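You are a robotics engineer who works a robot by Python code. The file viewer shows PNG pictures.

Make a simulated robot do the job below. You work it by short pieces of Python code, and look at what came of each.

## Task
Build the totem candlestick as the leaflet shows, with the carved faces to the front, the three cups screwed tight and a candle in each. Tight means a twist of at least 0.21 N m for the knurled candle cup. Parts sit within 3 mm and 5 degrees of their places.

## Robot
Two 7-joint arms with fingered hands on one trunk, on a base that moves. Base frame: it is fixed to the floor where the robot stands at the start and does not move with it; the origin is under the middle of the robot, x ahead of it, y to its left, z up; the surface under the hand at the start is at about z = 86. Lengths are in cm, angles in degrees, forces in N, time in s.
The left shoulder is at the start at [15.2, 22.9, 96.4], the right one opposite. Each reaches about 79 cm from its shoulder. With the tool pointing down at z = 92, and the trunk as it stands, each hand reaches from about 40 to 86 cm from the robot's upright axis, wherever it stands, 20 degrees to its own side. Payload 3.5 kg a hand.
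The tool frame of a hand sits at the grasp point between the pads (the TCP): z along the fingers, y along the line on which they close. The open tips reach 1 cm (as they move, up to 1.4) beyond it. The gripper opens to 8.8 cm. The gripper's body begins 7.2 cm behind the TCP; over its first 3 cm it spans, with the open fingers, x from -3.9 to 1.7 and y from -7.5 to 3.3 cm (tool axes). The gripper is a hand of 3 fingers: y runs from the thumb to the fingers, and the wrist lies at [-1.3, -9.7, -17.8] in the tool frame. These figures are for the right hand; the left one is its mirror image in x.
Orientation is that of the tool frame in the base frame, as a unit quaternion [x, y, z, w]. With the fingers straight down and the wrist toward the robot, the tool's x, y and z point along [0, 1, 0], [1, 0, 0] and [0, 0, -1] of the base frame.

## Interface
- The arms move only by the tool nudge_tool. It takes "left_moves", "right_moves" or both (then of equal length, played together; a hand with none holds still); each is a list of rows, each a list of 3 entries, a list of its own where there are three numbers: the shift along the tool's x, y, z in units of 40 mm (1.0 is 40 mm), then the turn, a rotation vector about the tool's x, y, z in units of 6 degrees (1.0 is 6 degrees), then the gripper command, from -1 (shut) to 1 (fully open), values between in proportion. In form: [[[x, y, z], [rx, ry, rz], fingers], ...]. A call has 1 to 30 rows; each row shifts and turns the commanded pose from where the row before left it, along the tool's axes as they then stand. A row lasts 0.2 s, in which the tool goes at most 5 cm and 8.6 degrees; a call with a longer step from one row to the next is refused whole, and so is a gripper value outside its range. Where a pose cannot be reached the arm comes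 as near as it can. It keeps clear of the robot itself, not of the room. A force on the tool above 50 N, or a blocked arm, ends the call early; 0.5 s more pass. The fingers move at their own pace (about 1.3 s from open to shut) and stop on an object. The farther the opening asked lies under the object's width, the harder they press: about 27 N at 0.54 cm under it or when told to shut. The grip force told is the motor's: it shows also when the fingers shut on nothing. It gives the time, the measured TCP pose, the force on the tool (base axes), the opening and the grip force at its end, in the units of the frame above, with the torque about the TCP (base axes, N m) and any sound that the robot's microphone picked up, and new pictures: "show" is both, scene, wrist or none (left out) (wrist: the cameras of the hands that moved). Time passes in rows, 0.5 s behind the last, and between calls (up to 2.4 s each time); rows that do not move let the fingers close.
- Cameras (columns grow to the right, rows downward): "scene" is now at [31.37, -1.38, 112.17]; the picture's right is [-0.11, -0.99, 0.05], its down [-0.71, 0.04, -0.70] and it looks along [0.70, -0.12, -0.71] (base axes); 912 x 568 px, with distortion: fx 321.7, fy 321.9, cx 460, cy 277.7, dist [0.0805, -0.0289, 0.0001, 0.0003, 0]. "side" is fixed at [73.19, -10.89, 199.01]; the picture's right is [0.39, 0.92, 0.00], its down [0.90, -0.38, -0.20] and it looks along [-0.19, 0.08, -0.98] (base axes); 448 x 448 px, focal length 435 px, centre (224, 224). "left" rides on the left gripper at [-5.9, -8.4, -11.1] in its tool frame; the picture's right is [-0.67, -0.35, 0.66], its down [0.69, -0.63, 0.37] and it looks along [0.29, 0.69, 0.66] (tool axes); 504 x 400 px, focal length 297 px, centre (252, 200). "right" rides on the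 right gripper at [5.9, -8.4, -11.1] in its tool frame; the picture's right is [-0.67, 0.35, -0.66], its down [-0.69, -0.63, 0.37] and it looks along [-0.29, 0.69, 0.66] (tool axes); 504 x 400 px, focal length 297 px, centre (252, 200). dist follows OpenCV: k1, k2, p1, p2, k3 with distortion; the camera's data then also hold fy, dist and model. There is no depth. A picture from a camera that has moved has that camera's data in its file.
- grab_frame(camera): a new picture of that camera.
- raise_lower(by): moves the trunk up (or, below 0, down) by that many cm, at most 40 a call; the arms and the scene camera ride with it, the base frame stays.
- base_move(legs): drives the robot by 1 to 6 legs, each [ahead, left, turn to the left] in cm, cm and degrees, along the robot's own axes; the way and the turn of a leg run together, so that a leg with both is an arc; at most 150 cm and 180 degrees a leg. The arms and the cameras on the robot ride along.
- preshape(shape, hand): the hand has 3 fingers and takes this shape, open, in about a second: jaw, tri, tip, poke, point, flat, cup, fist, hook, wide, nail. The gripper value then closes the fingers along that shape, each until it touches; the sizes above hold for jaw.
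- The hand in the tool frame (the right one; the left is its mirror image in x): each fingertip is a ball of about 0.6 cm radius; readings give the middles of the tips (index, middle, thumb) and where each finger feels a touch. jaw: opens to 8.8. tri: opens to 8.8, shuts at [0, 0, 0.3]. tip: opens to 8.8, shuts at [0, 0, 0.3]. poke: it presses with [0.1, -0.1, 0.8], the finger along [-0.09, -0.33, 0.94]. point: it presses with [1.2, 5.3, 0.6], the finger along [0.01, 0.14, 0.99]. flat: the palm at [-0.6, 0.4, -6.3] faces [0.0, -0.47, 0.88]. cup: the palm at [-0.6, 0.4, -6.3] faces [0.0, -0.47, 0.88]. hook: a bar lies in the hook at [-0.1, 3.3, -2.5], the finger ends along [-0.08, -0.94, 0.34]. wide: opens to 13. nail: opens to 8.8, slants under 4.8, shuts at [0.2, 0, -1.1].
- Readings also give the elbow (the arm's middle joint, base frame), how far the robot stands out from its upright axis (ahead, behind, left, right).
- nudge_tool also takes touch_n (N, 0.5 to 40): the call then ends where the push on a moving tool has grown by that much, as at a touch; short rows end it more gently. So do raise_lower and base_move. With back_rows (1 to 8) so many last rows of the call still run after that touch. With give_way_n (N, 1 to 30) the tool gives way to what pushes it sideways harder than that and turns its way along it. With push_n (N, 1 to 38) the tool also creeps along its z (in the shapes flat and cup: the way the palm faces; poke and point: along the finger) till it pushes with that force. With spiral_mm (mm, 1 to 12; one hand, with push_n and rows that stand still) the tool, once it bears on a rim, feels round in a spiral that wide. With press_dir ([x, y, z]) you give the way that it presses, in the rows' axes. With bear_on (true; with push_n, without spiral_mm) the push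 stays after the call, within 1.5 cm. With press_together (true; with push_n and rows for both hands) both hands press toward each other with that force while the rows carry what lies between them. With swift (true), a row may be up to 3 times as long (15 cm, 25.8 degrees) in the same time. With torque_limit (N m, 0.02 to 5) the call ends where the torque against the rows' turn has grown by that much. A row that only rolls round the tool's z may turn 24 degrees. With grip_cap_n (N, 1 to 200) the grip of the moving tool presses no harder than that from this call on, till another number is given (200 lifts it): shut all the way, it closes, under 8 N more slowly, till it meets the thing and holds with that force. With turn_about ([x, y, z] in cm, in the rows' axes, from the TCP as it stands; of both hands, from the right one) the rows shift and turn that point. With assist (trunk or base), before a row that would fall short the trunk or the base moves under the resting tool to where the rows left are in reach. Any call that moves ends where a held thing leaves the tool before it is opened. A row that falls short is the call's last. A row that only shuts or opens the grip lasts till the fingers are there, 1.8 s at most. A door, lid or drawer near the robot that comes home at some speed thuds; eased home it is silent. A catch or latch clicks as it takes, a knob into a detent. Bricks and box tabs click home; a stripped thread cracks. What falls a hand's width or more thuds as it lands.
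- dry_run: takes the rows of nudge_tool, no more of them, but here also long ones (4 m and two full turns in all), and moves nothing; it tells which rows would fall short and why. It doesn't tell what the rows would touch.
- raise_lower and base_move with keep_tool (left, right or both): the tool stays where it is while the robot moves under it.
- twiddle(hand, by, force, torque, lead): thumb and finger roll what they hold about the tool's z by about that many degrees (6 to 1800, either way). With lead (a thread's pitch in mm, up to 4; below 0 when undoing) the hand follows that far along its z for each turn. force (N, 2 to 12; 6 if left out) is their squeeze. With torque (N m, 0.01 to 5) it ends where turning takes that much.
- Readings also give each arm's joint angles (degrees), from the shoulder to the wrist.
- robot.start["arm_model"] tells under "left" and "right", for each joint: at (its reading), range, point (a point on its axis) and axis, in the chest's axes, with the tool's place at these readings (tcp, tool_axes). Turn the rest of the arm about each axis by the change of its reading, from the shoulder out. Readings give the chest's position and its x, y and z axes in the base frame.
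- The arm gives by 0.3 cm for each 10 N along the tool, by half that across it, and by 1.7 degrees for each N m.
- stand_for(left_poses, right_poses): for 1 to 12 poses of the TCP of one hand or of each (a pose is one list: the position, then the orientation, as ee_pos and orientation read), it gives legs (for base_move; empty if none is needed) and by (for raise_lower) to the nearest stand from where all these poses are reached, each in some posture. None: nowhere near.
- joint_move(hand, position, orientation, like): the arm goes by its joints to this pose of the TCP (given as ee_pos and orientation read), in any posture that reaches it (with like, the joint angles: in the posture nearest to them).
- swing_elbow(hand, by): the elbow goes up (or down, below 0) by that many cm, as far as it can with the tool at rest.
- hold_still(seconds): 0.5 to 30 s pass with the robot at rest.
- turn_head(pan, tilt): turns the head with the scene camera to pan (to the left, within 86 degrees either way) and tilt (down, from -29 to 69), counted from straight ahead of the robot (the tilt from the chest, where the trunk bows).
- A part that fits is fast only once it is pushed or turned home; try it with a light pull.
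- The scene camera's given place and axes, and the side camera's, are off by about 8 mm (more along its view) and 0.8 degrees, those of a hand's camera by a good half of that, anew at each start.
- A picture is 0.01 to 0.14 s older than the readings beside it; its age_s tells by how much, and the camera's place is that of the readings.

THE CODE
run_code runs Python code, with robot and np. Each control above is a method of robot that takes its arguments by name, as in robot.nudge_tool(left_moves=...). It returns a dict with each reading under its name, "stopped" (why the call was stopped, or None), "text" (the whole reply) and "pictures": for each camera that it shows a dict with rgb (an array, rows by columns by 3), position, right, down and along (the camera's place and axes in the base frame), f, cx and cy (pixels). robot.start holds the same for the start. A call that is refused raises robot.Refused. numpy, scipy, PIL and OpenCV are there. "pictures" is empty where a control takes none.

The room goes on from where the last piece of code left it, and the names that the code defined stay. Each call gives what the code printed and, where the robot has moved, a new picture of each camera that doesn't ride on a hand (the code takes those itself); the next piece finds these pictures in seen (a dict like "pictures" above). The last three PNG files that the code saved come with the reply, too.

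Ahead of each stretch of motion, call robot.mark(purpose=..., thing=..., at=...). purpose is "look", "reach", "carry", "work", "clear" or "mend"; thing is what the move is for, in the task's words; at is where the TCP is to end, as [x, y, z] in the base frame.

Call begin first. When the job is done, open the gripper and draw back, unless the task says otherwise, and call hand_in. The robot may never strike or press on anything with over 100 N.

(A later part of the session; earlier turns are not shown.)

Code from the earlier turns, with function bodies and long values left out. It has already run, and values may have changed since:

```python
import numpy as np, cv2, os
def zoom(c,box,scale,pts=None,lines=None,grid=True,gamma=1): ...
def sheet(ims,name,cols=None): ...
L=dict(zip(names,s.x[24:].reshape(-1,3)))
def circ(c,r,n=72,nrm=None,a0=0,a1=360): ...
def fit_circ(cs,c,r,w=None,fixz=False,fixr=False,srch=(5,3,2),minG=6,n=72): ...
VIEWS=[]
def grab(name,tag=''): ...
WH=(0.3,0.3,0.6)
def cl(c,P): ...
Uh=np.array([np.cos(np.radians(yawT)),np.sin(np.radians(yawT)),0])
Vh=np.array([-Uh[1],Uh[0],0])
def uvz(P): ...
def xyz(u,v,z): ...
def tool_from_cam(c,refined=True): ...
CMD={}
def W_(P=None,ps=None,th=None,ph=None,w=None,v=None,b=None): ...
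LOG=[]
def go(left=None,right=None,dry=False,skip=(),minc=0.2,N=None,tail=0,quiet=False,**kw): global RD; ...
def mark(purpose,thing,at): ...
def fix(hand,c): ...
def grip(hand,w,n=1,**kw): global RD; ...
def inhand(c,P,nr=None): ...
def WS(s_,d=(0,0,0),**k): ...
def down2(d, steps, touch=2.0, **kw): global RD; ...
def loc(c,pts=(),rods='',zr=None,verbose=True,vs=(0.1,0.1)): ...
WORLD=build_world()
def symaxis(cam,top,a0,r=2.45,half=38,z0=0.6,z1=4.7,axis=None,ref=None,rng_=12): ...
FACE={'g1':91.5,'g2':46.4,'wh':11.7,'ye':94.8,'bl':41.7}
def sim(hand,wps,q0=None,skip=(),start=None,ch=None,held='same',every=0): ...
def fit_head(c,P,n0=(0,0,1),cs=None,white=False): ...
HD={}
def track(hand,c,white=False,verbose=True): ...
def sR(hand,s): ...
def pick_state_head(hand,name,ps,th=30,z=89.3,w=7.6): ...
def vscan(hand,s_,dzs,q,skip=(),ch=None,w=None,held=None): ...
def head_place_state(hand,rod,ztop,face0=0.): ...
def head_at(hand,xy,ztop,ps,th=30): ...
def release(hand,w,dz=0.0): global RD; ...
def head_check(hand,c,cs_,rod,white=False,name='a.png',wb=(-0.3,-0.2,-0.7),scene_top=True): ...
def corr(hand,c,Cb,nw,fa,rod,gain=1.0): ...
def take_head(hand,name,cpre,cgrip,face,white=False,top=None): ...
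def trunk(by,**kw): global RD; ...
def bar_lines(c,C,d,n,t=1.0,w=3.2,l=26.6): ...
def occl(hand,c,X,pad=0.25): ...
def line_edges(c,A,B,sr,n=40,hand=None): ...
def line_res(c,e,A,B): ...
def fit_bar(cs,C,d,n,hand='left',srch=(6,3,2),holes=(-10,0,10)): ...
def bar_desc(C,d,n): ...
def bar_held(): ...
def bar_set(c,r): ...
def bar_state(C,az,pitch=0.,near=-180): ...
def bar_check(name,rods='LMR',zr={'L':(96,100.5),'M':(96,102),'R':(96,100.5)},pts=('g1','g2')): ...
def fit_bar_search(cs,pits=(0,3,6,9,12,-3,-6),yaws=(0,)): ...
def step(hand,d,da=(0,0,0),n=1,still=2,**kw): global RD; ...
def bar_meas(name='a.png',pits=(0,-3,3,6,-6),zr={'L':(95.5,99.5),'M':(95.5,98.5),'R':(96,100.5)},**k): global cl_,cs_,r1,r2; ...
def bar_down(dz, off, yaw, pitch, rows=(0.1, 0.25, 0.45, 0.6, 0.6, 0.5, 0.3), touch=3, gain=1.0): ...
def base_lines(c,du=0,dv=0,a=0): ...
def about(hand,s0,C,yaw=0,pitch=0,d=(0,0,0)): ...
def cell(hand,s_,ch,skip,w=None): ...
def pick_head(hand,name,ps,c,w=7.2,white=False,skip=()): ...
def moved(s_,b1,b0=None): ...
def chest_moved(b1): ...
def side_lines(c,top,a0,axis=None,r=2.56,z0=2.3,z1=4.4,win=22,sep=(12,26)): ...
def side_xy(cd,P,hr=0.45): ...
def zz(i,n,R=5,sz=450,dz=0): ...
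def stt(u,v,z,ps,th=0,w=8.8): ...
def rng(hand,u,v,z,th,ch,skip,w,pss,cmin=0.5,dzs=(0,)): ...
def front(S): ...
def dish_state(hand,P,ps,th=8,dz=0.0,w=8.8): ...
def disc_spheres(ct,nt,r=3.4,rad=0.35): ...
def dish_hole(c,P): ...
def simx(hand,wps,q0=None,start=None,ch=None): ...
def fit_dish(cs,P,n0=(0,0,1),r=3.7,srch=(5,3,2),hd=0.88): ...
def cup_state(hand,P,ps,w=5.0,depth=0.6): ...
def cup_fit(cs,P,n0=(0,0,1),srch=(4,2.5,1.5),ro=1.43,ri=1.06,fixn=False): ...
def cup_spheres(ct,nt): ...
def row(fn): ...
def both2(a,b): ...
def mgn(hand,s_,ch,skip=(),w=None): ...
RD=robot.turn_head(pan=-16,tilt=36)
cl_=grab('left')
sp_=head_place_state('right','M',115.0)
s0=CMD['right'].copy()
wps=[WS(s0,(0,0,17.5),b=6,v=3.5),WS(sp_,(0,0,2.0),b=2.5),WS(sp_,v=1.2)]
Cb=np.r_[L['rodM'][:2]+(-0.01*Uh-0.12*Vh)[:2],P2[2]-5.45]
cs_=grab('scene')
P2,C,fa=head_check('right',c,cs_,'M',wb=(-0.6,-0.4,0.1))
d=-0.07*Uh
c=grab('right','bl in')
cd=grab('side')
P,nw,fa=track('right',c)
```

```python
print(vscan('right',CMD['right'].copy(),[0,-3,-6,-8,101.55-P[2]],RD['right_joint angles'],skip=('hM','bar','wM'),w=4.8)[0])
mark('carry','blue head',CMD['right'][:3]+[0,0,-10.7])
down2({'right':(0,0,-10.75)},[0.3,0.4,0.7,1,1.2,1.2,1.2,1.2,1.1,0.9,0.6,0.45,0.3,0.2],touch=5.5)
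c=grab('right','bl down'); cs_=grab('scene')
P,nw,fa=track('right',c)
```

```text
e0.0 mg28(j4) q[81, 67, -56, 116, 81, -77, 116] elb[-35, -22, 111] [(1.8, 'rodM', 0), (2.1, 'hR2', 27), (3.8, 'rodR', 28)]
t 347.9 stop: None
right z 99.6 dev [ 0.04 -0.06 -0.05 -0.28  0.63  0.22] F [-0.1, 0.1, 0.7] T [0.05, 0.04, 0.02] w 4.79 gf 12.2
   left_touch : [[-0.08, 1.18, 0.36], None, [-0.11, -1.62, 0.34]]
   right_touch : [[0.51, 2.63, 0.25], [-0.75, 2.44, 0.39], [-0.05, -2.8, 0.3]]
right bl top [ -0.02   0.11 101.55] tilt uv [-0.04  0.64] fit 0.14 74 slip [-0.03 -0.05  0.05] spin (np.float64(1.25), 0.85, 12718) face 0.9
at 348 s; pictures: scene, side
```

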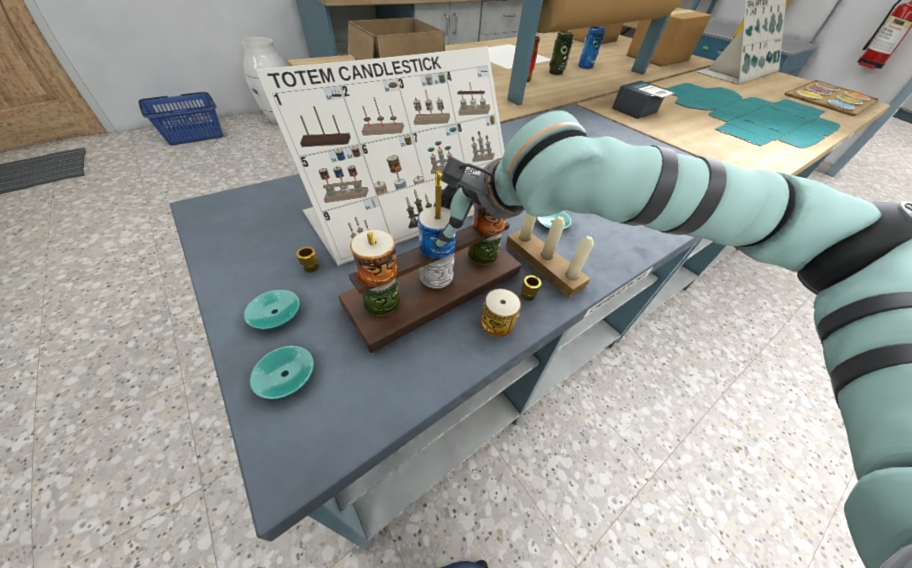

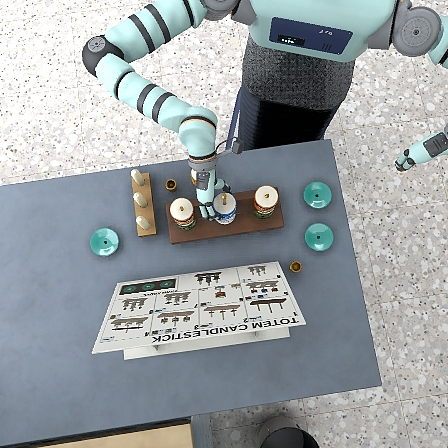

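```python
WORLD['hM2']=('cyl',L['rodM'][:2].copy(),2.75,95.9,101.6)
L['ye']=xyz(-11.45,-4.39,91.6)
s0=CMD['right'].copy(); s0[6]=6.8; R=sR('right',s0)
for ps,th in ((52,15),(58,15),(58,20)):
    sp=pick_state_head('right','ye',ps,th=th,w=7.3)
    wps=[W_(s0[:3]-R[:,2]*5.5+[0,0,0.5],v=2.0,b=2.5),W_(xyz(-10.5,-6.5,104),ps=-10,th=26,w=7.3,b=4),WS(sp,(0,0,5),v=2.5)]
    q,s1=sim('right',wps,start=s0,held=None,skip=('table',)); print(simx('right',wps,start=s0)[0])
    print(vscan('right',sp,[5,2.5,0],q,skip=('ye','table'))[0])
    sq=head_at('right',L['rodM'],114.5,ps-94.8,th); q2,_=sim('right',[WS(sp,(-1,0,16),b=6),WS(sq,(0,0,2),b=2),WS(sq),WS(sq,(0,0,-7.4))],q0=q,start=sp,held=None,skip=('table','ye'))
```

```text
right 15 [(0.5, 'hM2', 4, 0), (2.0, 'hR2', 20, 4), (2.2, 'rodM', 19, 0), (2.4, 'ye', 20, 15)] ik 0.0 margin 23 j5 [ 65.  71. -43. 102. 141. -86.  -2.] elbow [-40. -24. 107.]
elb min [-40. -24. 107.] end [-40. -24. 107.] mg [23.  5.] e 0.0 q [ 65.  71. -43. 102. 141. -86.  -2.]
e0.0 mg23(j5) q[59, 69, -43, 102, 135, -82, -7] elb[-40, -23, 105] [(2.1, 'base', 21), (4.0, 'c1', 3), (4.2, 'hM', 26)]
  right 19 [(2.0, 'rodM', 10, 10), (2.1, 'base', 21, 0), (2.8, 'hM2', 20, 19), (4.0, 'c1', 3, 0)] ik 0.0 margin 14 j5 [109.  62. -75. 110.  99. -97. 131.] elbow [-31. -18. 121.]
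  right 16 [(0.5, 'hM2', 4, 0), (2.0, 'hR2', 20, 4), (2.2, 'rodM', 19, 0), (2.4, 'ye', 20, 16)] ik 0.0 margin 19 j5 [ 66.  69. -43.  99. 145. -91.  -6.] elbow [-39. -23. 107.]
elb min [-39. -23. 107.] end [-39. -23. 107.] mg [19.  5.] e 0.0 q [ 66.  69. -43.  99. 145. -91.  -6.]
e0.0 mg19(j5) q[61, 67, -44, 99, 139, -88, -10] elb[-39, -23, 104] [(2.4, 'base', 21), (3.6, 'c1', 3), (4.2, 'hM', 26)]
  right 19 [(1.9, 'rodM', 10, 10), (2.4, 'base', 21, 0), (2.8, 'hM2', 20, 19), (3.6, 'c1', 3, 0)] ik 0.0 margin 10 j5 [107.  64. -73. 110.  98. -93. 122.] elbow [-32. -19. 120.]
  right 15 [(0.5, 'hM2', 4, 0), (2.0, 'hR2', 20, 4), (2.2, 'rodM', 19, 0), (2.3, 'ye', 20, 15)] ik 0.0 margin 15 j5 [ 67.  67. -44.  95. 149. -95.  -4.] elbow [-38. -23. 107.]
elb min [-38. -23. 107.] end [-38. -23. 107.] mg [15.  5.] e 0.0 q [ 67.  67. -44.  95. 149. -95.  -4.]
e0.0 mg14(j5) q[62, 65, -45, 94, 144, -92, -9] elb[-38, -23, 104] [(2.3, 'base', 22), (3.4, 'c1', 3), (3.7, 'hR2', 31)]
  right 19 [(2.0, 'rodM', 10, 10), (2.3, 'base', 22, 0), (2.8, 'hM2', 20, 19), (3.4, 'c1', 3, 0)] ik 0.0 margin 6 j5 [105.  66. -72. 112.  95. -87. 122.] elbow [-33. -20. 119.]
at 348 s; pictures: none, as the robot has not moved
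```

```python
sp=pick_state_head('right','ye',52,th=15,w=7.3)
mark('clear','blue head',CMD['right'][:3]-sR('right',CMD['right'])[:,2]*5.5)
release('right',6.8,dz=0.0)
s0=CMD['right'].copy(); R=sR('right',s0)
mark('reach','yellow head',sp[:3])
go(right=[W_(s0[:3]-R[:,2]*5.5+[0,0,0.5],v=2.0,b=2.5),W_(xyz(-10.5,-6.5,104),ps=-10,th=26,ph=0,w=7.3,b=4),WS(sp,(0,0,5),v=2.5)],skip=('table',))
c=grab('right','ye hover'); cs_=grab('scene','blue on'); P,nr,e,n=fit_head(c,L['ye']); print(uvz(P),np.degrees([nr@Uh,nr@Vh]),e,n)
loc(c,('ye','d1','d3'),'',vs=(0.3,0.3)); loc(cs_,('d1','d3'),'M',{'M':(102.5,107.5)},vs=(0.3,0.3))
top=np.r_[L['rodM'][:2],101.55]
Cb_,r,e,E=fit_circ([cs_],top,2.545,w=WH,fixz=True); print(uvz(Cb_),r,e)
print(symaxis(cs_,Cb_,0,r=2.7), side_lines(cs_,Cb_,-90,None,2.56,win=12))
u=cs_.proj(top-[0,0,3])
sheet([zoom(c,(0,0,504,400),1.5,lines=[cl(c,circ(L['ye'],2.545))]),zoom(cs_,(u[0]-100,u[1]-80,u[0]+100,u[1]+70),4,gamma=0.8)],'a.png')
```

```text
right released t 349.1 None w 6.9 F [0.4, 0.8, -0.2] []
right rows 15 clear [(0.5, 'hM2', 4, 0), (2.0, 'hR2', 20, 4), (2.4, 'ye', 20, 15)] ik 0.01 q [ 65.  71. -43. 102. 141. -86.  -2.]
right t 352.6 uvz [-11.27  -4.46  94.46] ang [51.82 14.9  -0.36] w 7.31 gf 0.0 dev [ 0.16 -0.12 -0.2  -0.18 -0.1  -0.36] F [-0.7, -0.4, -0.3] T [-0.03, 0.04, -0.02] q [64.9, 72.7, -40.8, 104.6, 141.2, -86.0, -0.3]
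   left_touch : [[-0.07, 1.18, 0.31], None, [-0.15, -1.61, 0.22]]
   right joints allow a turn about the tool's z of : [170.0, -30.0]
[-11.37  -4.3   91.56] [-0.78  0.49] 0.11 89
right ye hover dv [-0.06 -0.09 -0.04  0.22  0.04 -0.14] n 3 rms 0.29
scene blue on dv [-0.08  0.01 -0.06 -0.01 -0.01 -0.02] n 38 rms 0.23
[ -0.03   0.07 101.55] 2.5729591082473773 0.13903469995982531
(np.float64(1.7), np.float64(0.64), 'view -34') mid -90.0 sep 18 depth -0.03 view -34
at 353 s; pictures: scene, side, a.png
```

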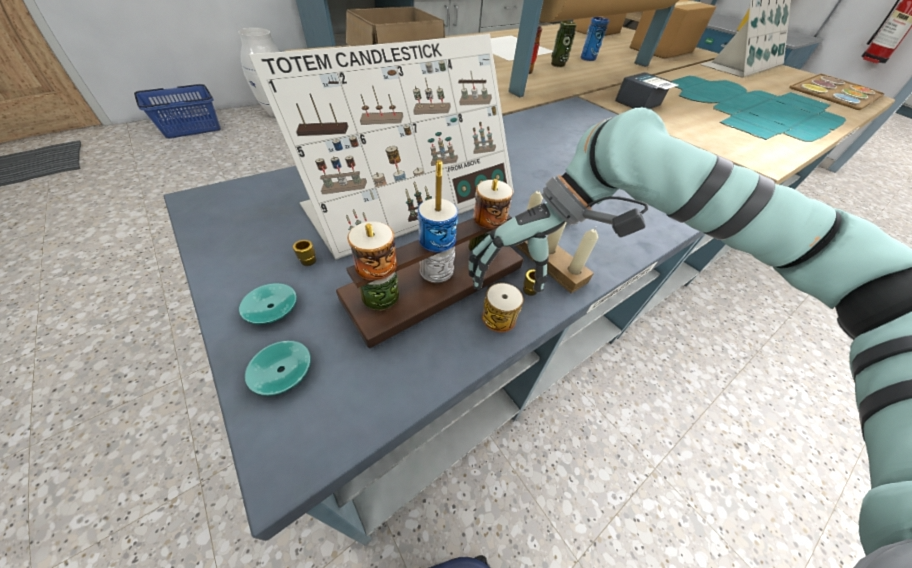

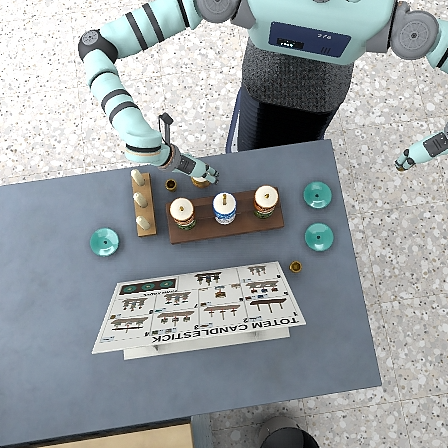

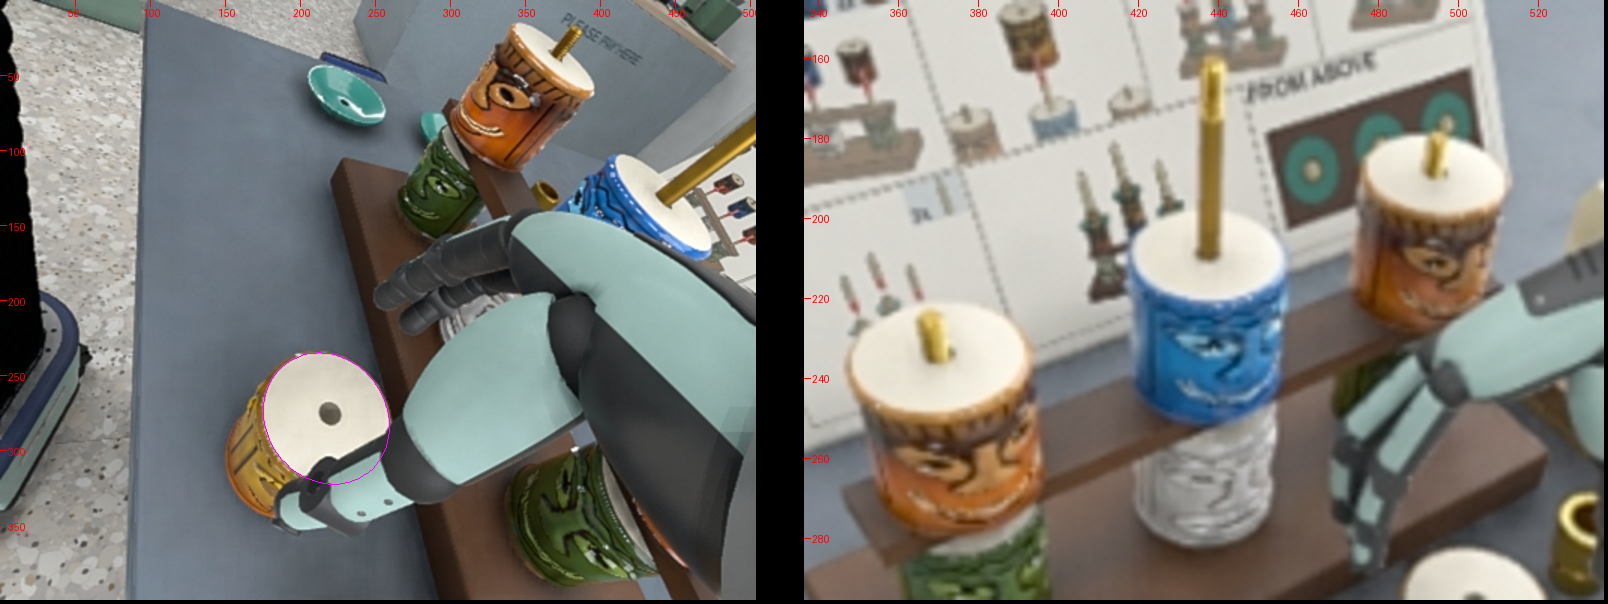

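```python
cl2=grab('left','cup check'); p,R=tool_from_cam(cl2); o=cup_fit([cl2],p+R@np.array([0,-0.09,-0.62])); print('cup',inhand(cl2,o[0],o[1]),o[2:4],RD['left_fingertips'],RD['left_gripper_width'],RD['left_gripper_force'])
c0=[v for v in VIEWS if v.tag=='c3 carry'][0]
sheet([zoom(k,(200,190,340,330),4.5) for k in (c0,cl_,cl2)],'a.png')
import re
for t in LOG[-16:]:
    print(re.search(r'clock: \S+',t).group(0),re.search(r'left_fingertips: .*',t).group(0),re.search(r'left_gripper_width: .*',t).group(0))
```

```text
cup (array([-0.14, -0.29, -0.75]), array([ 0.03,  0.01, -1.  ])) (np.float64(0.1621793528866771), 77) [[-0.08, 1.51, 0.33], [0.75, -0.21, -4.88], [-0.14, -2.0, 0.26]] 2.29 9.9
clock: 306.0 left_fingertips: [[-0.5, 4.01, 0.26], [0.88, 3.97, 0.28], [0.01, -3.93, 0.32]] left_gripper_width: 6.71
clock: 311.2 left_fingertips: [[-0.46, 4.83, 0.19], [0.86, 5.05, 0.29], [-0.05, -4.94, 0.09]] left_gripper_width: 8.33
clock: 315.4 left_fingertips: [[-0.46, 4.83, 0.19], [0.86, 5.05, 0.29], [-0.05, -4.94, 0.09]] left_gripper_width: 8.33
clock: 317.8 left_fingertips: [[0.0, 2.7, 0.47], [0.68, -0.23, -4.0], [0.04, -3.09, 0.29]] left_gripper_width: 4.66
clock: 319.6 left_fingertips: [[-0.06, 1.55, 0.35], [0.73, -0.35, -4.49], [-0.02, -1.83, 0.27]] left_gripper_width: 2.29
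clock: 322.3 left_fingertips: [[-0.06, 1.55, 0.35], [0.75, -0.21, -4.88], [-0.1, -1.92, 0.37]] left_gripper_width: 2.18
clock: 328.1 left_fingertips: [[-0.06, 1.55, 0.35], [0.75, -0.21, -4.88], [-0.02, -1.9, 0.26]] left_gripper_width: 2.17
clock: 332.1 left_fingertips: [[-0.06, 1.55, 0.35], [0.75, -0.21, -4.88], [-0.02, -1.9, 0.26]] left_gripper_width: 2.17
clock: 333.7 left_fingertips: [[-0.06, 1.55, 0.35], [0.75, -0.21, -4.88], [-0.02, -1.9, 0.26]] left_gripper_width: 2.17
clock: 335.4 left_fingertips: [[-0.06, 1.55, 0.35], [0.75, -0.21, -4.88], [-0.02, -1.9, 0.26]] left_gripper_width: 2.17
clock: 339.8 left_fingertips: [[-0.06, 1.55, 0.35], [0.75, -0.21, -4.88], [-0.02, -1.9, 0.26]] left_gripper_width: 2.17
clock: 340.9 left_fingertips: [[-0.06, 1.55, 0.35], [0.75, -0.21, -4.88], [-0.02, -1.9, 0.26]] left_gripper_width: 2.17
clock: 343.1 left_fingertips: [[-0.06, 1.55, 0.35], [0.75, -0.21, -4.88], [-0.02, -1.9, 0.26]] left_gripper_width: 2.17
clock: 347.9 left_fingertips: [[-0.08, 1.51, 0.33], [0.75, -0.21, -4.88], [-0.14, -2.0, 0.26]] left_gripper_width: 2.29
clock: 349.1 left_fingertips: [[-0.08, 1.51, 0.33], [0.75, -0.21, -4.88], [-0.14, -2.0, 0.26]] left_gripper_width: 2.29
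clock: 352.6 left_fingertips: [[-0.08, 1.51, 0.33], [0.75, -0.21, -4.88], [-0.14, -2.0, 0.26]] left_gripper_width: 2.29
at 353 s; pictures: a.png
```

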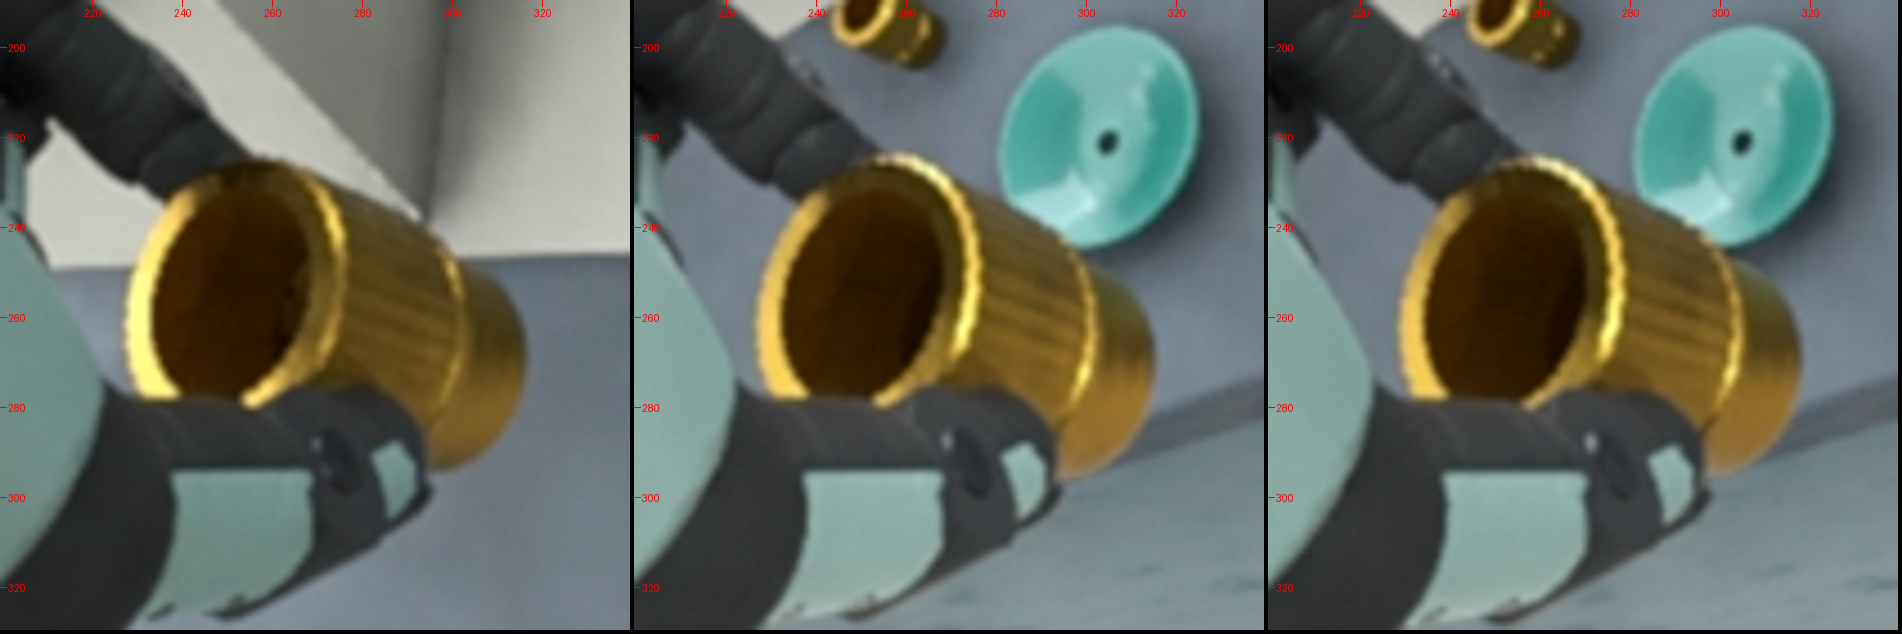

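```python
def cupmon(hand='left'):
    k=grab(hand,'cup check'); p,R=tool_from_cam(k)
    # top rim at a fixed height in the hand
    P=p+R@np.array([-0.08,-0.15,-0.65]); o=cup_fit([k],P); X=o[0]; d=X-k.p; t=((p+R@np.array([0,0,-0.65])-k.p)@R[:,2])/(d@R[:,2]); X=k.p+d*t
    print('t',RD['clock'],'cup in tool',inhand(k,X)[0],'tips',RD[hand+'_fingertips'][0],RD[hand+'_fingertips'][2]); return k
for k in (c0,cl_,cl2):
    p,R=tool_from_cam(k); o=cup_fit([k],p+R@np.array([-0.08,-0.15,-0.65])); X=o[0]; d=X-k.p; t=((p+R@np.array([0,0,-0.65])-k.p)@R[:,2])/(d@R[:,2]); print(inhand(k,k.p+d*t)[0])
def pick_head2(hand,name,ps,th,c,w=7.2,skip=()):
    fix(hand,c); sp=pick_state_head(hand,name,ps,th=th,w=w)
    mark('reach','yellow head',sp[:3])
    go(**{hand:[WS(sp,(0,0,2.6),w=w,b=1.2,v=1.5),WS(sp,v=1)]},skip=(name,'table')+tuple(skip),tail=1)
    c1=grab(hand,name+' pre'); P_=c1.onz(c1.proj(fit_head(c1,L[name])[0]),91.6); it=inhand(c1,P_-[0,0,2.3])[0]; print(uvz(P_),'in tool',it)
    if np.linalg.norm(it-[0.1 if hand=='left' else -0.1,0,0.35])>0.5: print('OFF'); return c1
    grip(hand,0,n=2,grip_cap_n=12)
    c2=grab(hand,name+' gripped'); take_head(hand,name,c1,c2,FACE[name],False); return c2
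c2=pick_head2('right','ye',52,15,c)
print(HD['right']['name'],HD['right']['ct'],HD['right']['nt'])
HD['right']['ps_place']=-43
sp_=head_place_state('right','M',115.0); print(uvz(sp_[:3]),sp_[3:])
cupmon()
sheet([zoom(c2,(130,110,380,360),2.6)],'a.png')
```

```text
[-0.04 -0.11 -0.65]
[-0.01 -0.1  -0.65]
[-0.08 -0.21 -0.65]
right fix [ 0.14  0.12 -0.42 -0.36  0.15 -0.45]
right rows 5 clear [(2.1, 'base', 21, 4), (4.1, 'hM2', 26, 0)] ik 0.02 q [ 60.  70. -42. 103. 136. -83.  -5.]
right t 353.9 uvz [-11.53  -4.58  89.82] ang [52.28 15.17  0.35] w 7.31 gf 0.0 dev [-0.12 -0.17  0.16  0.28  0.17  0.35] F [0.3, -1.1, 0.8] T [0.02, 0.03, -0.02] q [60.0, 70.6, -41.6, 104.0, 136.5, -83.3, -4.3]
   left_touch : [[-0.12, 1.24, 0.33], None, [-0.11, -1.66, 0.31]]
   right joints allow a turn about the tool's z of : [170.0, -40.0]
[-11.19  -4.35  91.6 ] in tool [-0.23  0.18  0.65]
right t 355.7 stop: None pos [38.76, -3.21, 89.8] w 4.86 gf 11.6 F [0.0, 0.8, 1.1] tips [[0.45, 3.03, 0.31], [-1.04, 2.99, 0.37], [0.01, -3.21, 0.4]]
   left_mean force : [0.04, -0.14, -1.04]
   left_touch : [[0.07, 1.2, 0.28], None, [0.02, -1.62, 0.28]]
   right_mean force : [-0.06, 0.24, 0.3]
   right_touch : [[0.37, 2.64, 0.32], [-0.86, 2.65, 0.42], [-0.04, -2.82, 0.27]]
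ye top [-11.39  -4.62  91.7 ] fit 0.11 85 spin in grip (np.float64(0.75), 0.97, 22312) hand yaw -0.03
ye [ 0.38 -0.14 -1.7 ] [ 0.26 -0.01 -0.97]
[  0.15  -0.03 113.26] [-43.4   15.16   0.36   0.  ]
t 355.7 cup in tool [-0.01 -0.19 -0.65] tips [-0.01, 1.45, 0.29] [0.07, -2.01, 0.29]
at 356 s; pictures: scene, side, a.png
```

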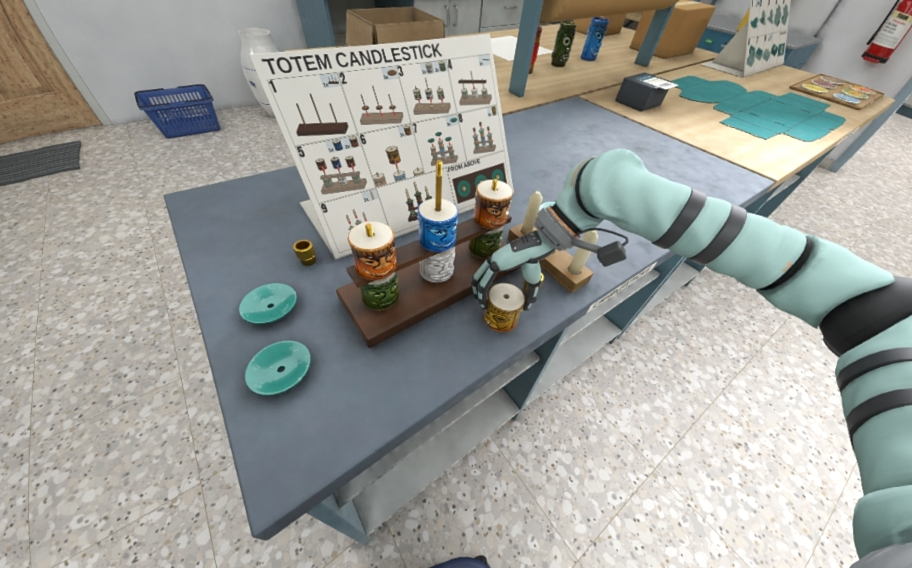

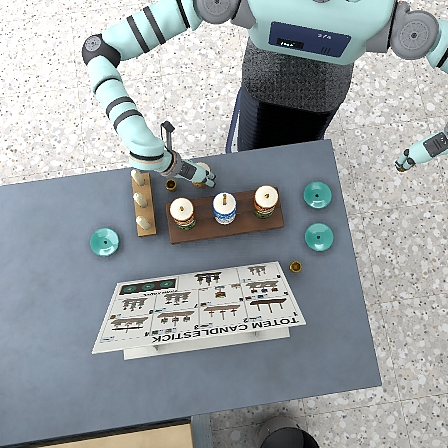

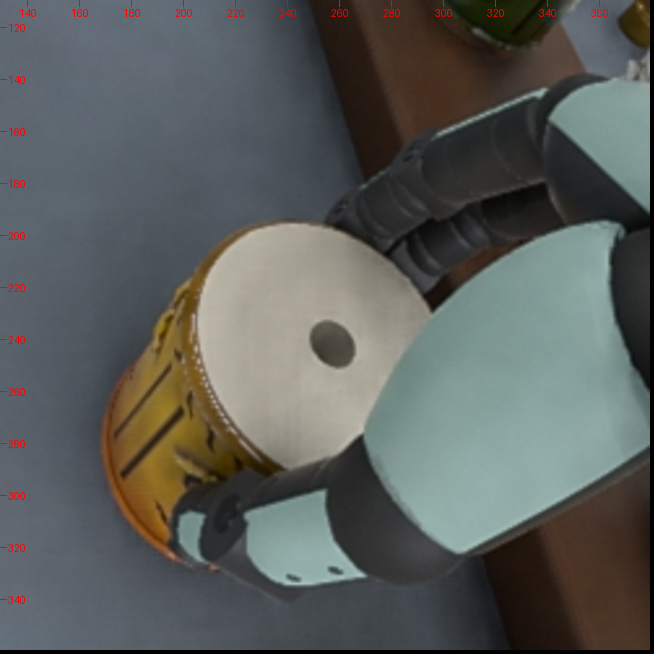

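```python
sp_=head_place_state('right','M',114.8)
s0=CMD['right'].copy()
wps=[WS(s0,(-0.6,0.15,4),b=2,v=2.5),W_(xyz(-11.5,-4,114.5),ps=-15,b=7),WS(sp_,(0,0,2.0),b=2.5),WS(sp_,v=1.2)]
print(simx('right',wps)[0])
mark('carry','yellow head',sp_[:3])
go(right=wps,skip=('table',),minc=0.8,tail=1)
c=grab('right','ye over M'); cs_=grab('scene'); cd=grab('side')
loc(c,('d1','d3'),'M',{'M':(102.3,106)},vs=(0.3,0.3)); loc(cs_,('d1','d3','d2'),'M',{'M':(102.5,107)},vs=(0.3,0.3))
P2,C,fa=head_check('right',c,cs_,'M',wb=(0.4,0.1,-0.8)); print('overhead',uvz(side_xy(cd,P2))); cupmon()
```

```text
elb min [-40. -24. 104.] end [-31. -17. 122.] mg [24.  5.] e 0.0 q [ 115.   61.  -67.  102.  113. -110.  129.]
right rows 17 clear [(2.0, 'rodM', 108, 16), (2.6, 'base', 22, 0), (5.2, 'hM2', 26, 3)] ik 0.01 q [ 115.   61.  -67.  102.  113. -110.  129.]
right t 359.6 uvz [  0.15   0.05 113.17] ang [-43.    14.6    0.37] w 4.82 gf 12.2 dev [ 0.03  0.08  0.11  0.4  -0.57  0.01] F [0.1, -1.4, -2.2] T [0.0, 0.0, -0.02] q [116.5, 61.6, -67.6, 102.2, 113.8, -110.2, 129.1]
   left_touch : [[-0.07, 1.21, 0.23], None, [-0.03, -1.58, 0.25]]
   right_touch : [[0.46, 2.58, 0.35], [-0.96, 2.65, 0.41], [-0.07, -2.9, 0.19]]
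   right joints allow a turn about the tool's z of : [60.0, -140.0]
right ye over M dv [ 0.01 -0.05  0.02 -0.09  0.09 -0.08] n 32 rms 0.19
scene  dv [-0.09 -0.01 -0.    0.01  0.02 -0.01] n 30 rms 0.32
right ye top [ -0.09   0.07 114.87] tilt uv [-1.05 -0.7 ] fit 0.11 80 slip [-0.14 -0.04  0.02] spin (np.float64(1.75), 0.86, 22081) face 2.1
  wrist-only bottom off [0.01 0.14]
  two-view top off [-0.06  0.02] z 114.78664654953039 [-1.53 -0.37] 0.17 133
  bottom rim off [0.01 0.15] 2.749 0.29 66 gap 0.89
overhead [ -0.1   -0.01 114.79]
t 359.6 cup in tool [-0.01 -0.18 -0.65] tips [-0.01, 1.45, 0.29] [0.07, -2.01, 0.29]
at 360 s; pictures: scene, side, a.png
```

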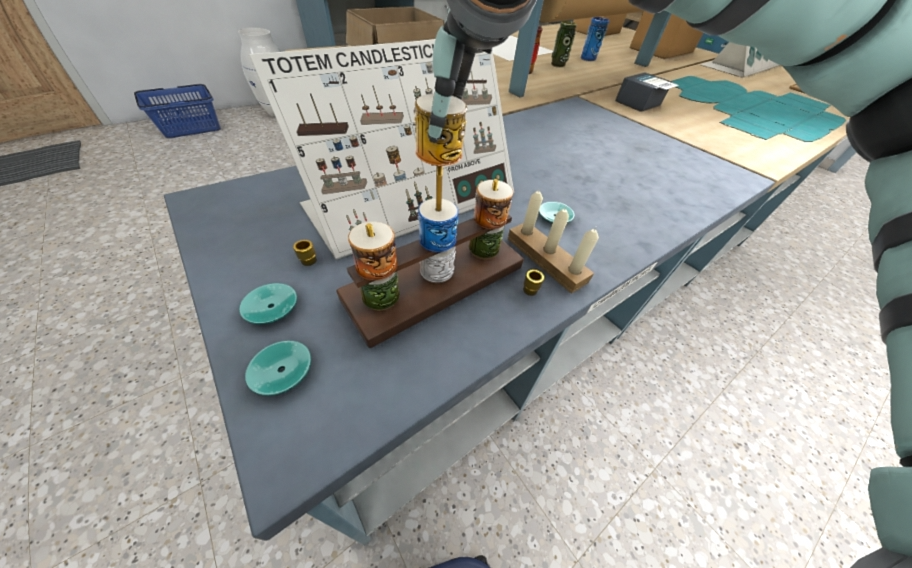

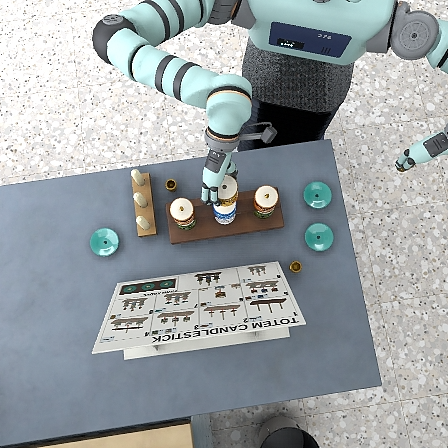

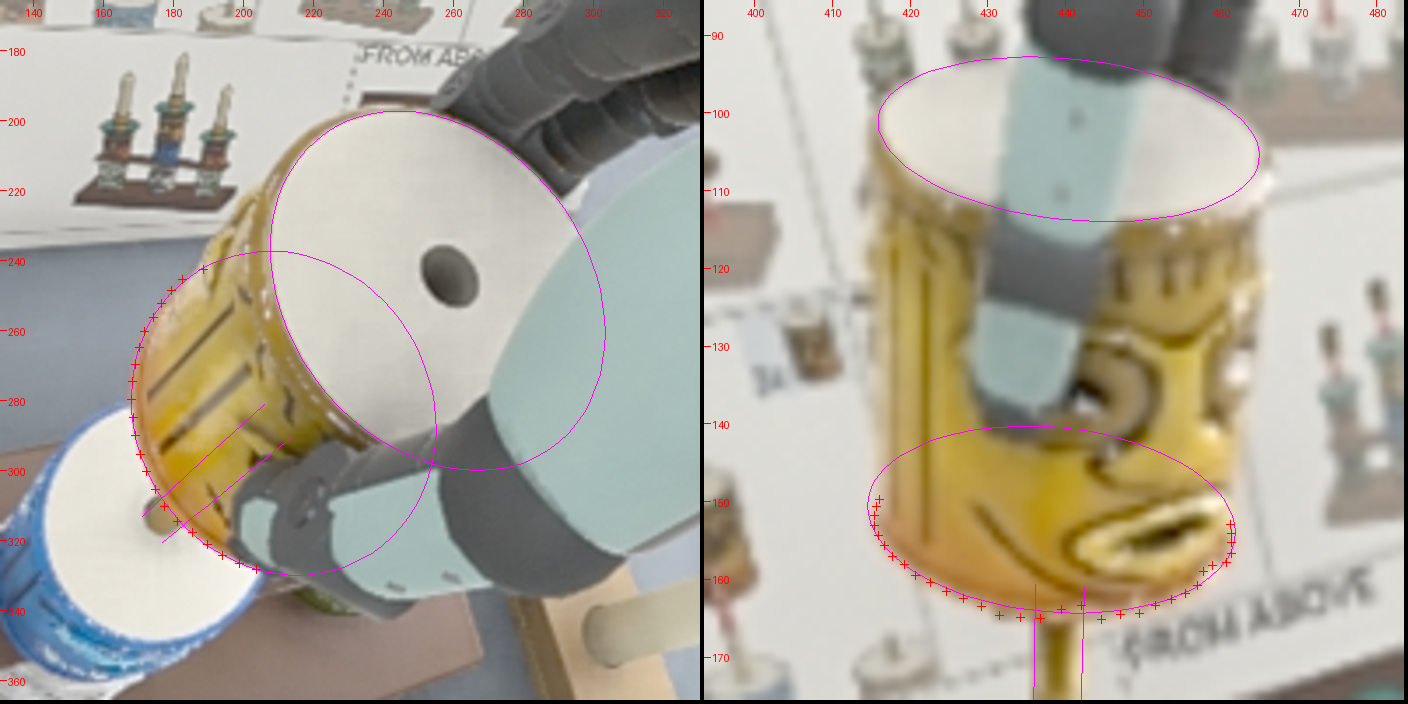

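```python
nw=tool_from_cam(c)[1]@HD['right']['nt']
print(side_lines(c,P2,-90,nw,2.56,win=12),side_lines(cs_,P2,-90,nw,2.56,win=12))
Cb=np.r_[L['rodM'][:2]+(0.01*Uh+0.10*Vh)[:2],P2[2]-5.45]
d=corr('right',c,Cb,nw,fa*0.8,'M',gain=0.8); d[2]=-0.55
down2({'right':tuple(d)},[0.3,0.4,0.3],touch=2.5)
c=grab('right','ye low'); cs_=grab('scene'); cd=grab('side')
loc(c,('d1','d3'),'',vs=(0.3,0.3)); loc(cs_,('d1','d3','d2'),'M',{'M':(102.5,107)},vs=(0.3,0.3))
P2,C,fa=head_check('right',c,cs_,'M',wb=(0.4,0.1,-0.8)); print('overhead',uvz(side_xy(cd,P2)))
nw=tool_from_cam(c)[1]@HD['right']['nt']
print(side_lines(c,P2,-90,nw,2.56,win=12),side_lines(cs_,P2,-90,nw,2.56,win=12))
```

```text
mid -89.0 sep 19 depth -0.50 view -63 mid -89.5 sep 18 depth -0.23 view -34
right fix [ 0.05  0.12  0.12  0.35 -0.53 -0.07]
corr [ 0.03 -0.08 -0.   -1.67 -0.98  0.24]
t 360.6 stop: None
right z 112.66 dev [ 0.11 -0.03  0.03 -0.22  0.26 -0.2 ] F [0.4, -0.4, -1.4] T [0.05, -0.01, 0.0] w 4.77 gf 11.8
   left_touch : [[0.02, 1.19, 0.3], None, [0.08, -1.61, 0.29]]
   right_touch : [[0.45, 2.59, 0.27], [-0.77, 2.49, 0.37], [-0.04, -2.76, 0.37]]
right ye low dv [ 0.14 -0.1   0.06 -0.08 -0.   -0.04] n 35 rms 0.21
scene  dv [-0.07 -0.01 -0.01  0.02  0.03 -0.01] n 29 rms 0.28
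right ye top [  0.1    0.1  114.37] tilt uv [-0.18 -0.43] fit 0.12 78 slip [-0.06 -0.05  0.01] spin (np.float64(-0.75), 0.87, 22310) face -2.3
  wrist-only bottom off [0.11 0.14]
  two-view top off [0.13 0.05] z 114.28869763726223 [-1.3  -0.42] 0.18 119
  bottom rim off [0.15 0.15] 2.759 0.25 71 gap 0.39
overhead [  0.09   0.02 114.29]
mid -94.0 sep 19 depth -0.79 view -65 mid -91.5 sep 14 depth -0.06 view -34
at 361 s; pictures: scene, side, a.png
```

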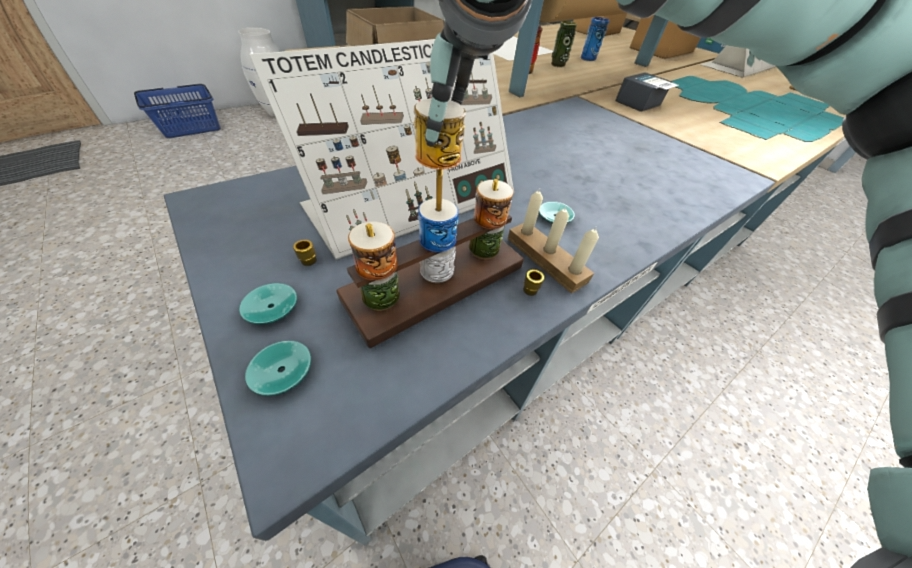

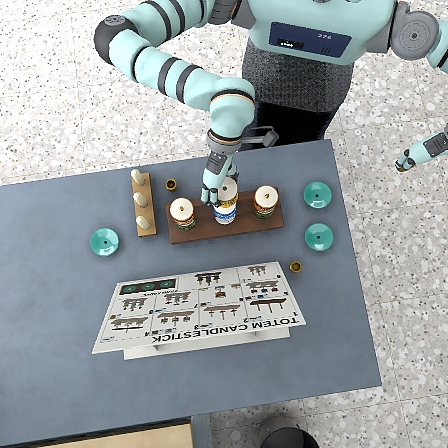

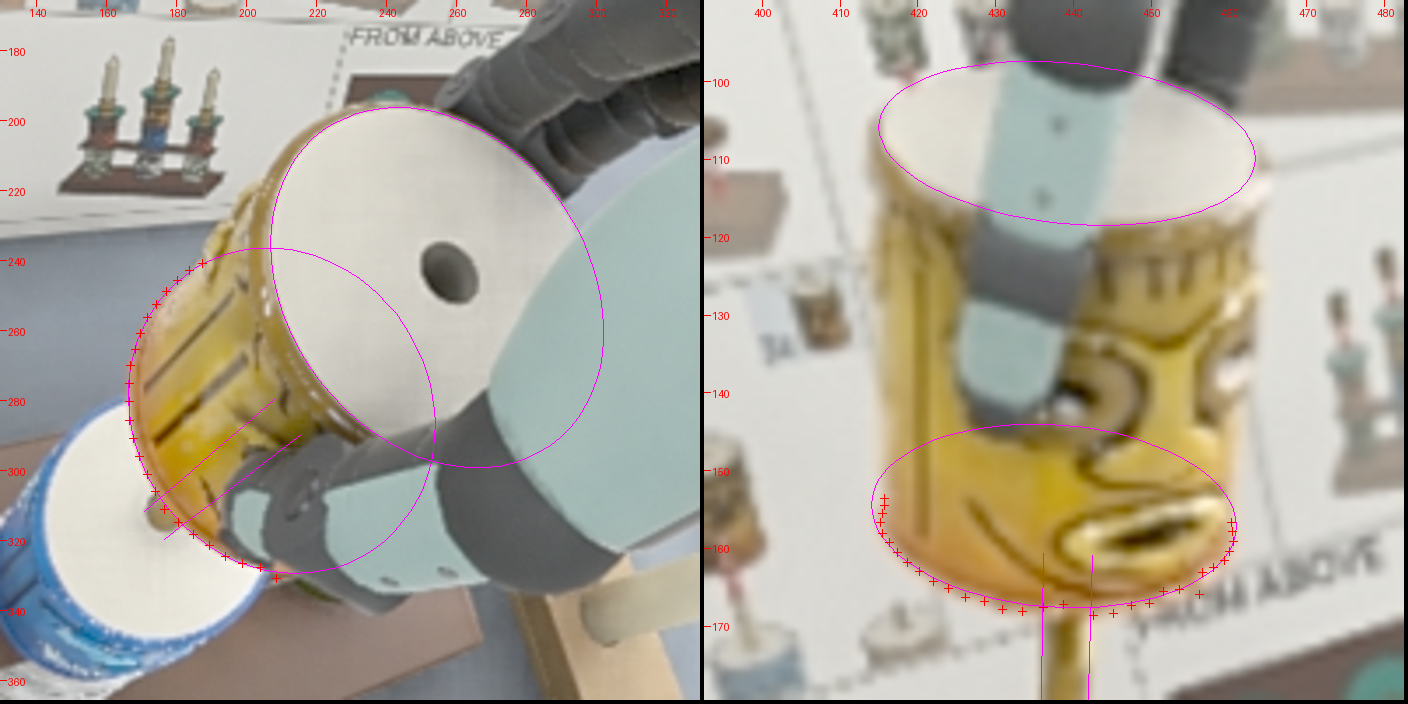

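```python
d=-0.10*Uh-0.09*Vh
down2({'right':(d[0],d[1],-1.7,1.0,0,0)},[0.04,0.1,0.2,0.3,0.5,0.56],touch=2.5)
c=grab('right','ye in'); cd=grab('side')
P,nw,fa=track('right',c); print('overhead',uvz(side_xy(cd,P))); print(side_lines(c,P,-90,nw,2.56,win=12))
```

```text
t 362.2 stop: None
right z 110.92 dev [ 0.02 -0.15 -0.01 -0.26  0.07 -0.14] F [0.4, 0.8, -1.7] T [-0.03, -0.01, 0.0] w 4.77 gf 12.8
   left_touch : [[0.03, 1.18, 0.31], None, [0.0, -1.62, 0.36]]
   right_touch : [[0.45, 2.66, 0.32], [-0.82, 2.57, 0.42], [0.01, -2.77, 0.21]]
right ye top [ -0.13  -0.08 112.59] tilt uv [-0.68 -0.69] fit 0.13 80 slip [-0.09 -0.04  0.03] spin (np.float64(0.75), 0.88, 22293) face 0.1
overhead [ -0.08  -0.15 112.59]
mid -91.0 sep 19 depth -0.82 view -65
at 362 s; pictures: scene, side
```

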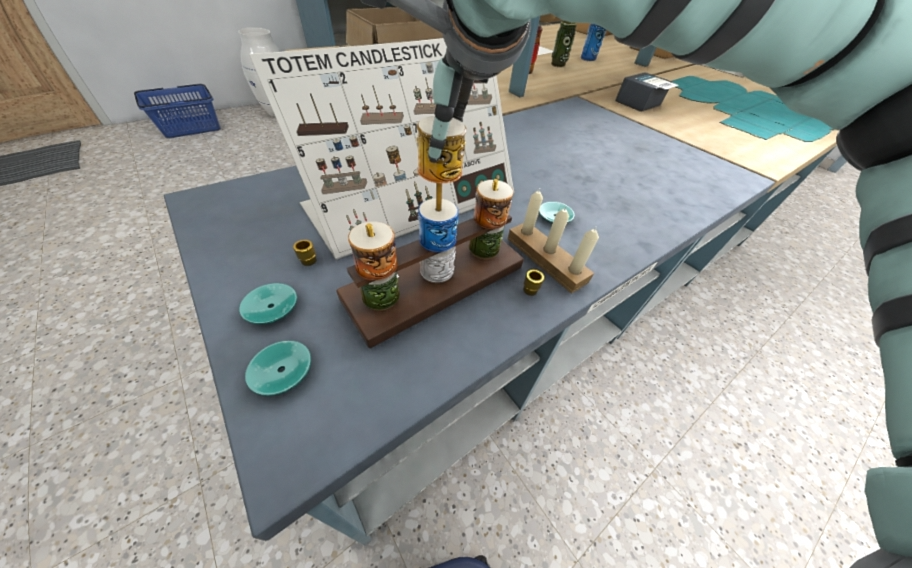

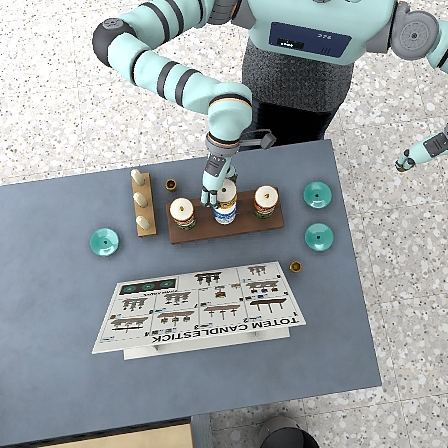

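```python
d=0.06*Uh+0.07*Vh
mark('carry','yellow head',CMD['right'][:3]+[0,0,-5.5])
down2({'right':(d[0],d[1],-5.55)},[0.25,0.3,0.45,0.8,1,1,0.8,0.5,0.3,0.15],touch=5.5)
c=grab('right','ye down'); cs_=grab('scene'); cd=grab('side')
P,nw,fa=track('right',c); print('overhead',uvz(side_xy(cd,P))); print(side_lines(c,P,-90,nw,2.56,win=12))
sheet([zoom(c,(80,130,380,400),2.6,gamma=0.8)],'a.png')
```

```text
t 365.2 stop: None
right z 105.46 dev [ 0.1  -0.08  0.08 -0.26  0.07 -0.14] F [0.4, 0.0, -0.8] T [-0.03, 0.01, 0.0] w 4.76 gf 11.9
   left_touch : [[-0.04, 1.18, 0.31], None, [-0.06, -1.61, 0.33]]
   right_touch : [[0.43, 2.48, 0.32], [-0.75, 2.49, 0.37], [0.04, -2.79, 0.17]]
right ye top [  0.01  -0.05 107.18] tilt uv [ 0.59 -0.03] fit 0.12 73 slip [-0.06 -0.11 -0.  ] spin (np.float64(0.0), 0.93, 22053) face -0.6
overhead [  0.05  -0.11 107.18]
mid -92.0 sep 19 depth -0.78 view -65
at 365 s; pictures: scene, side, a.png
```

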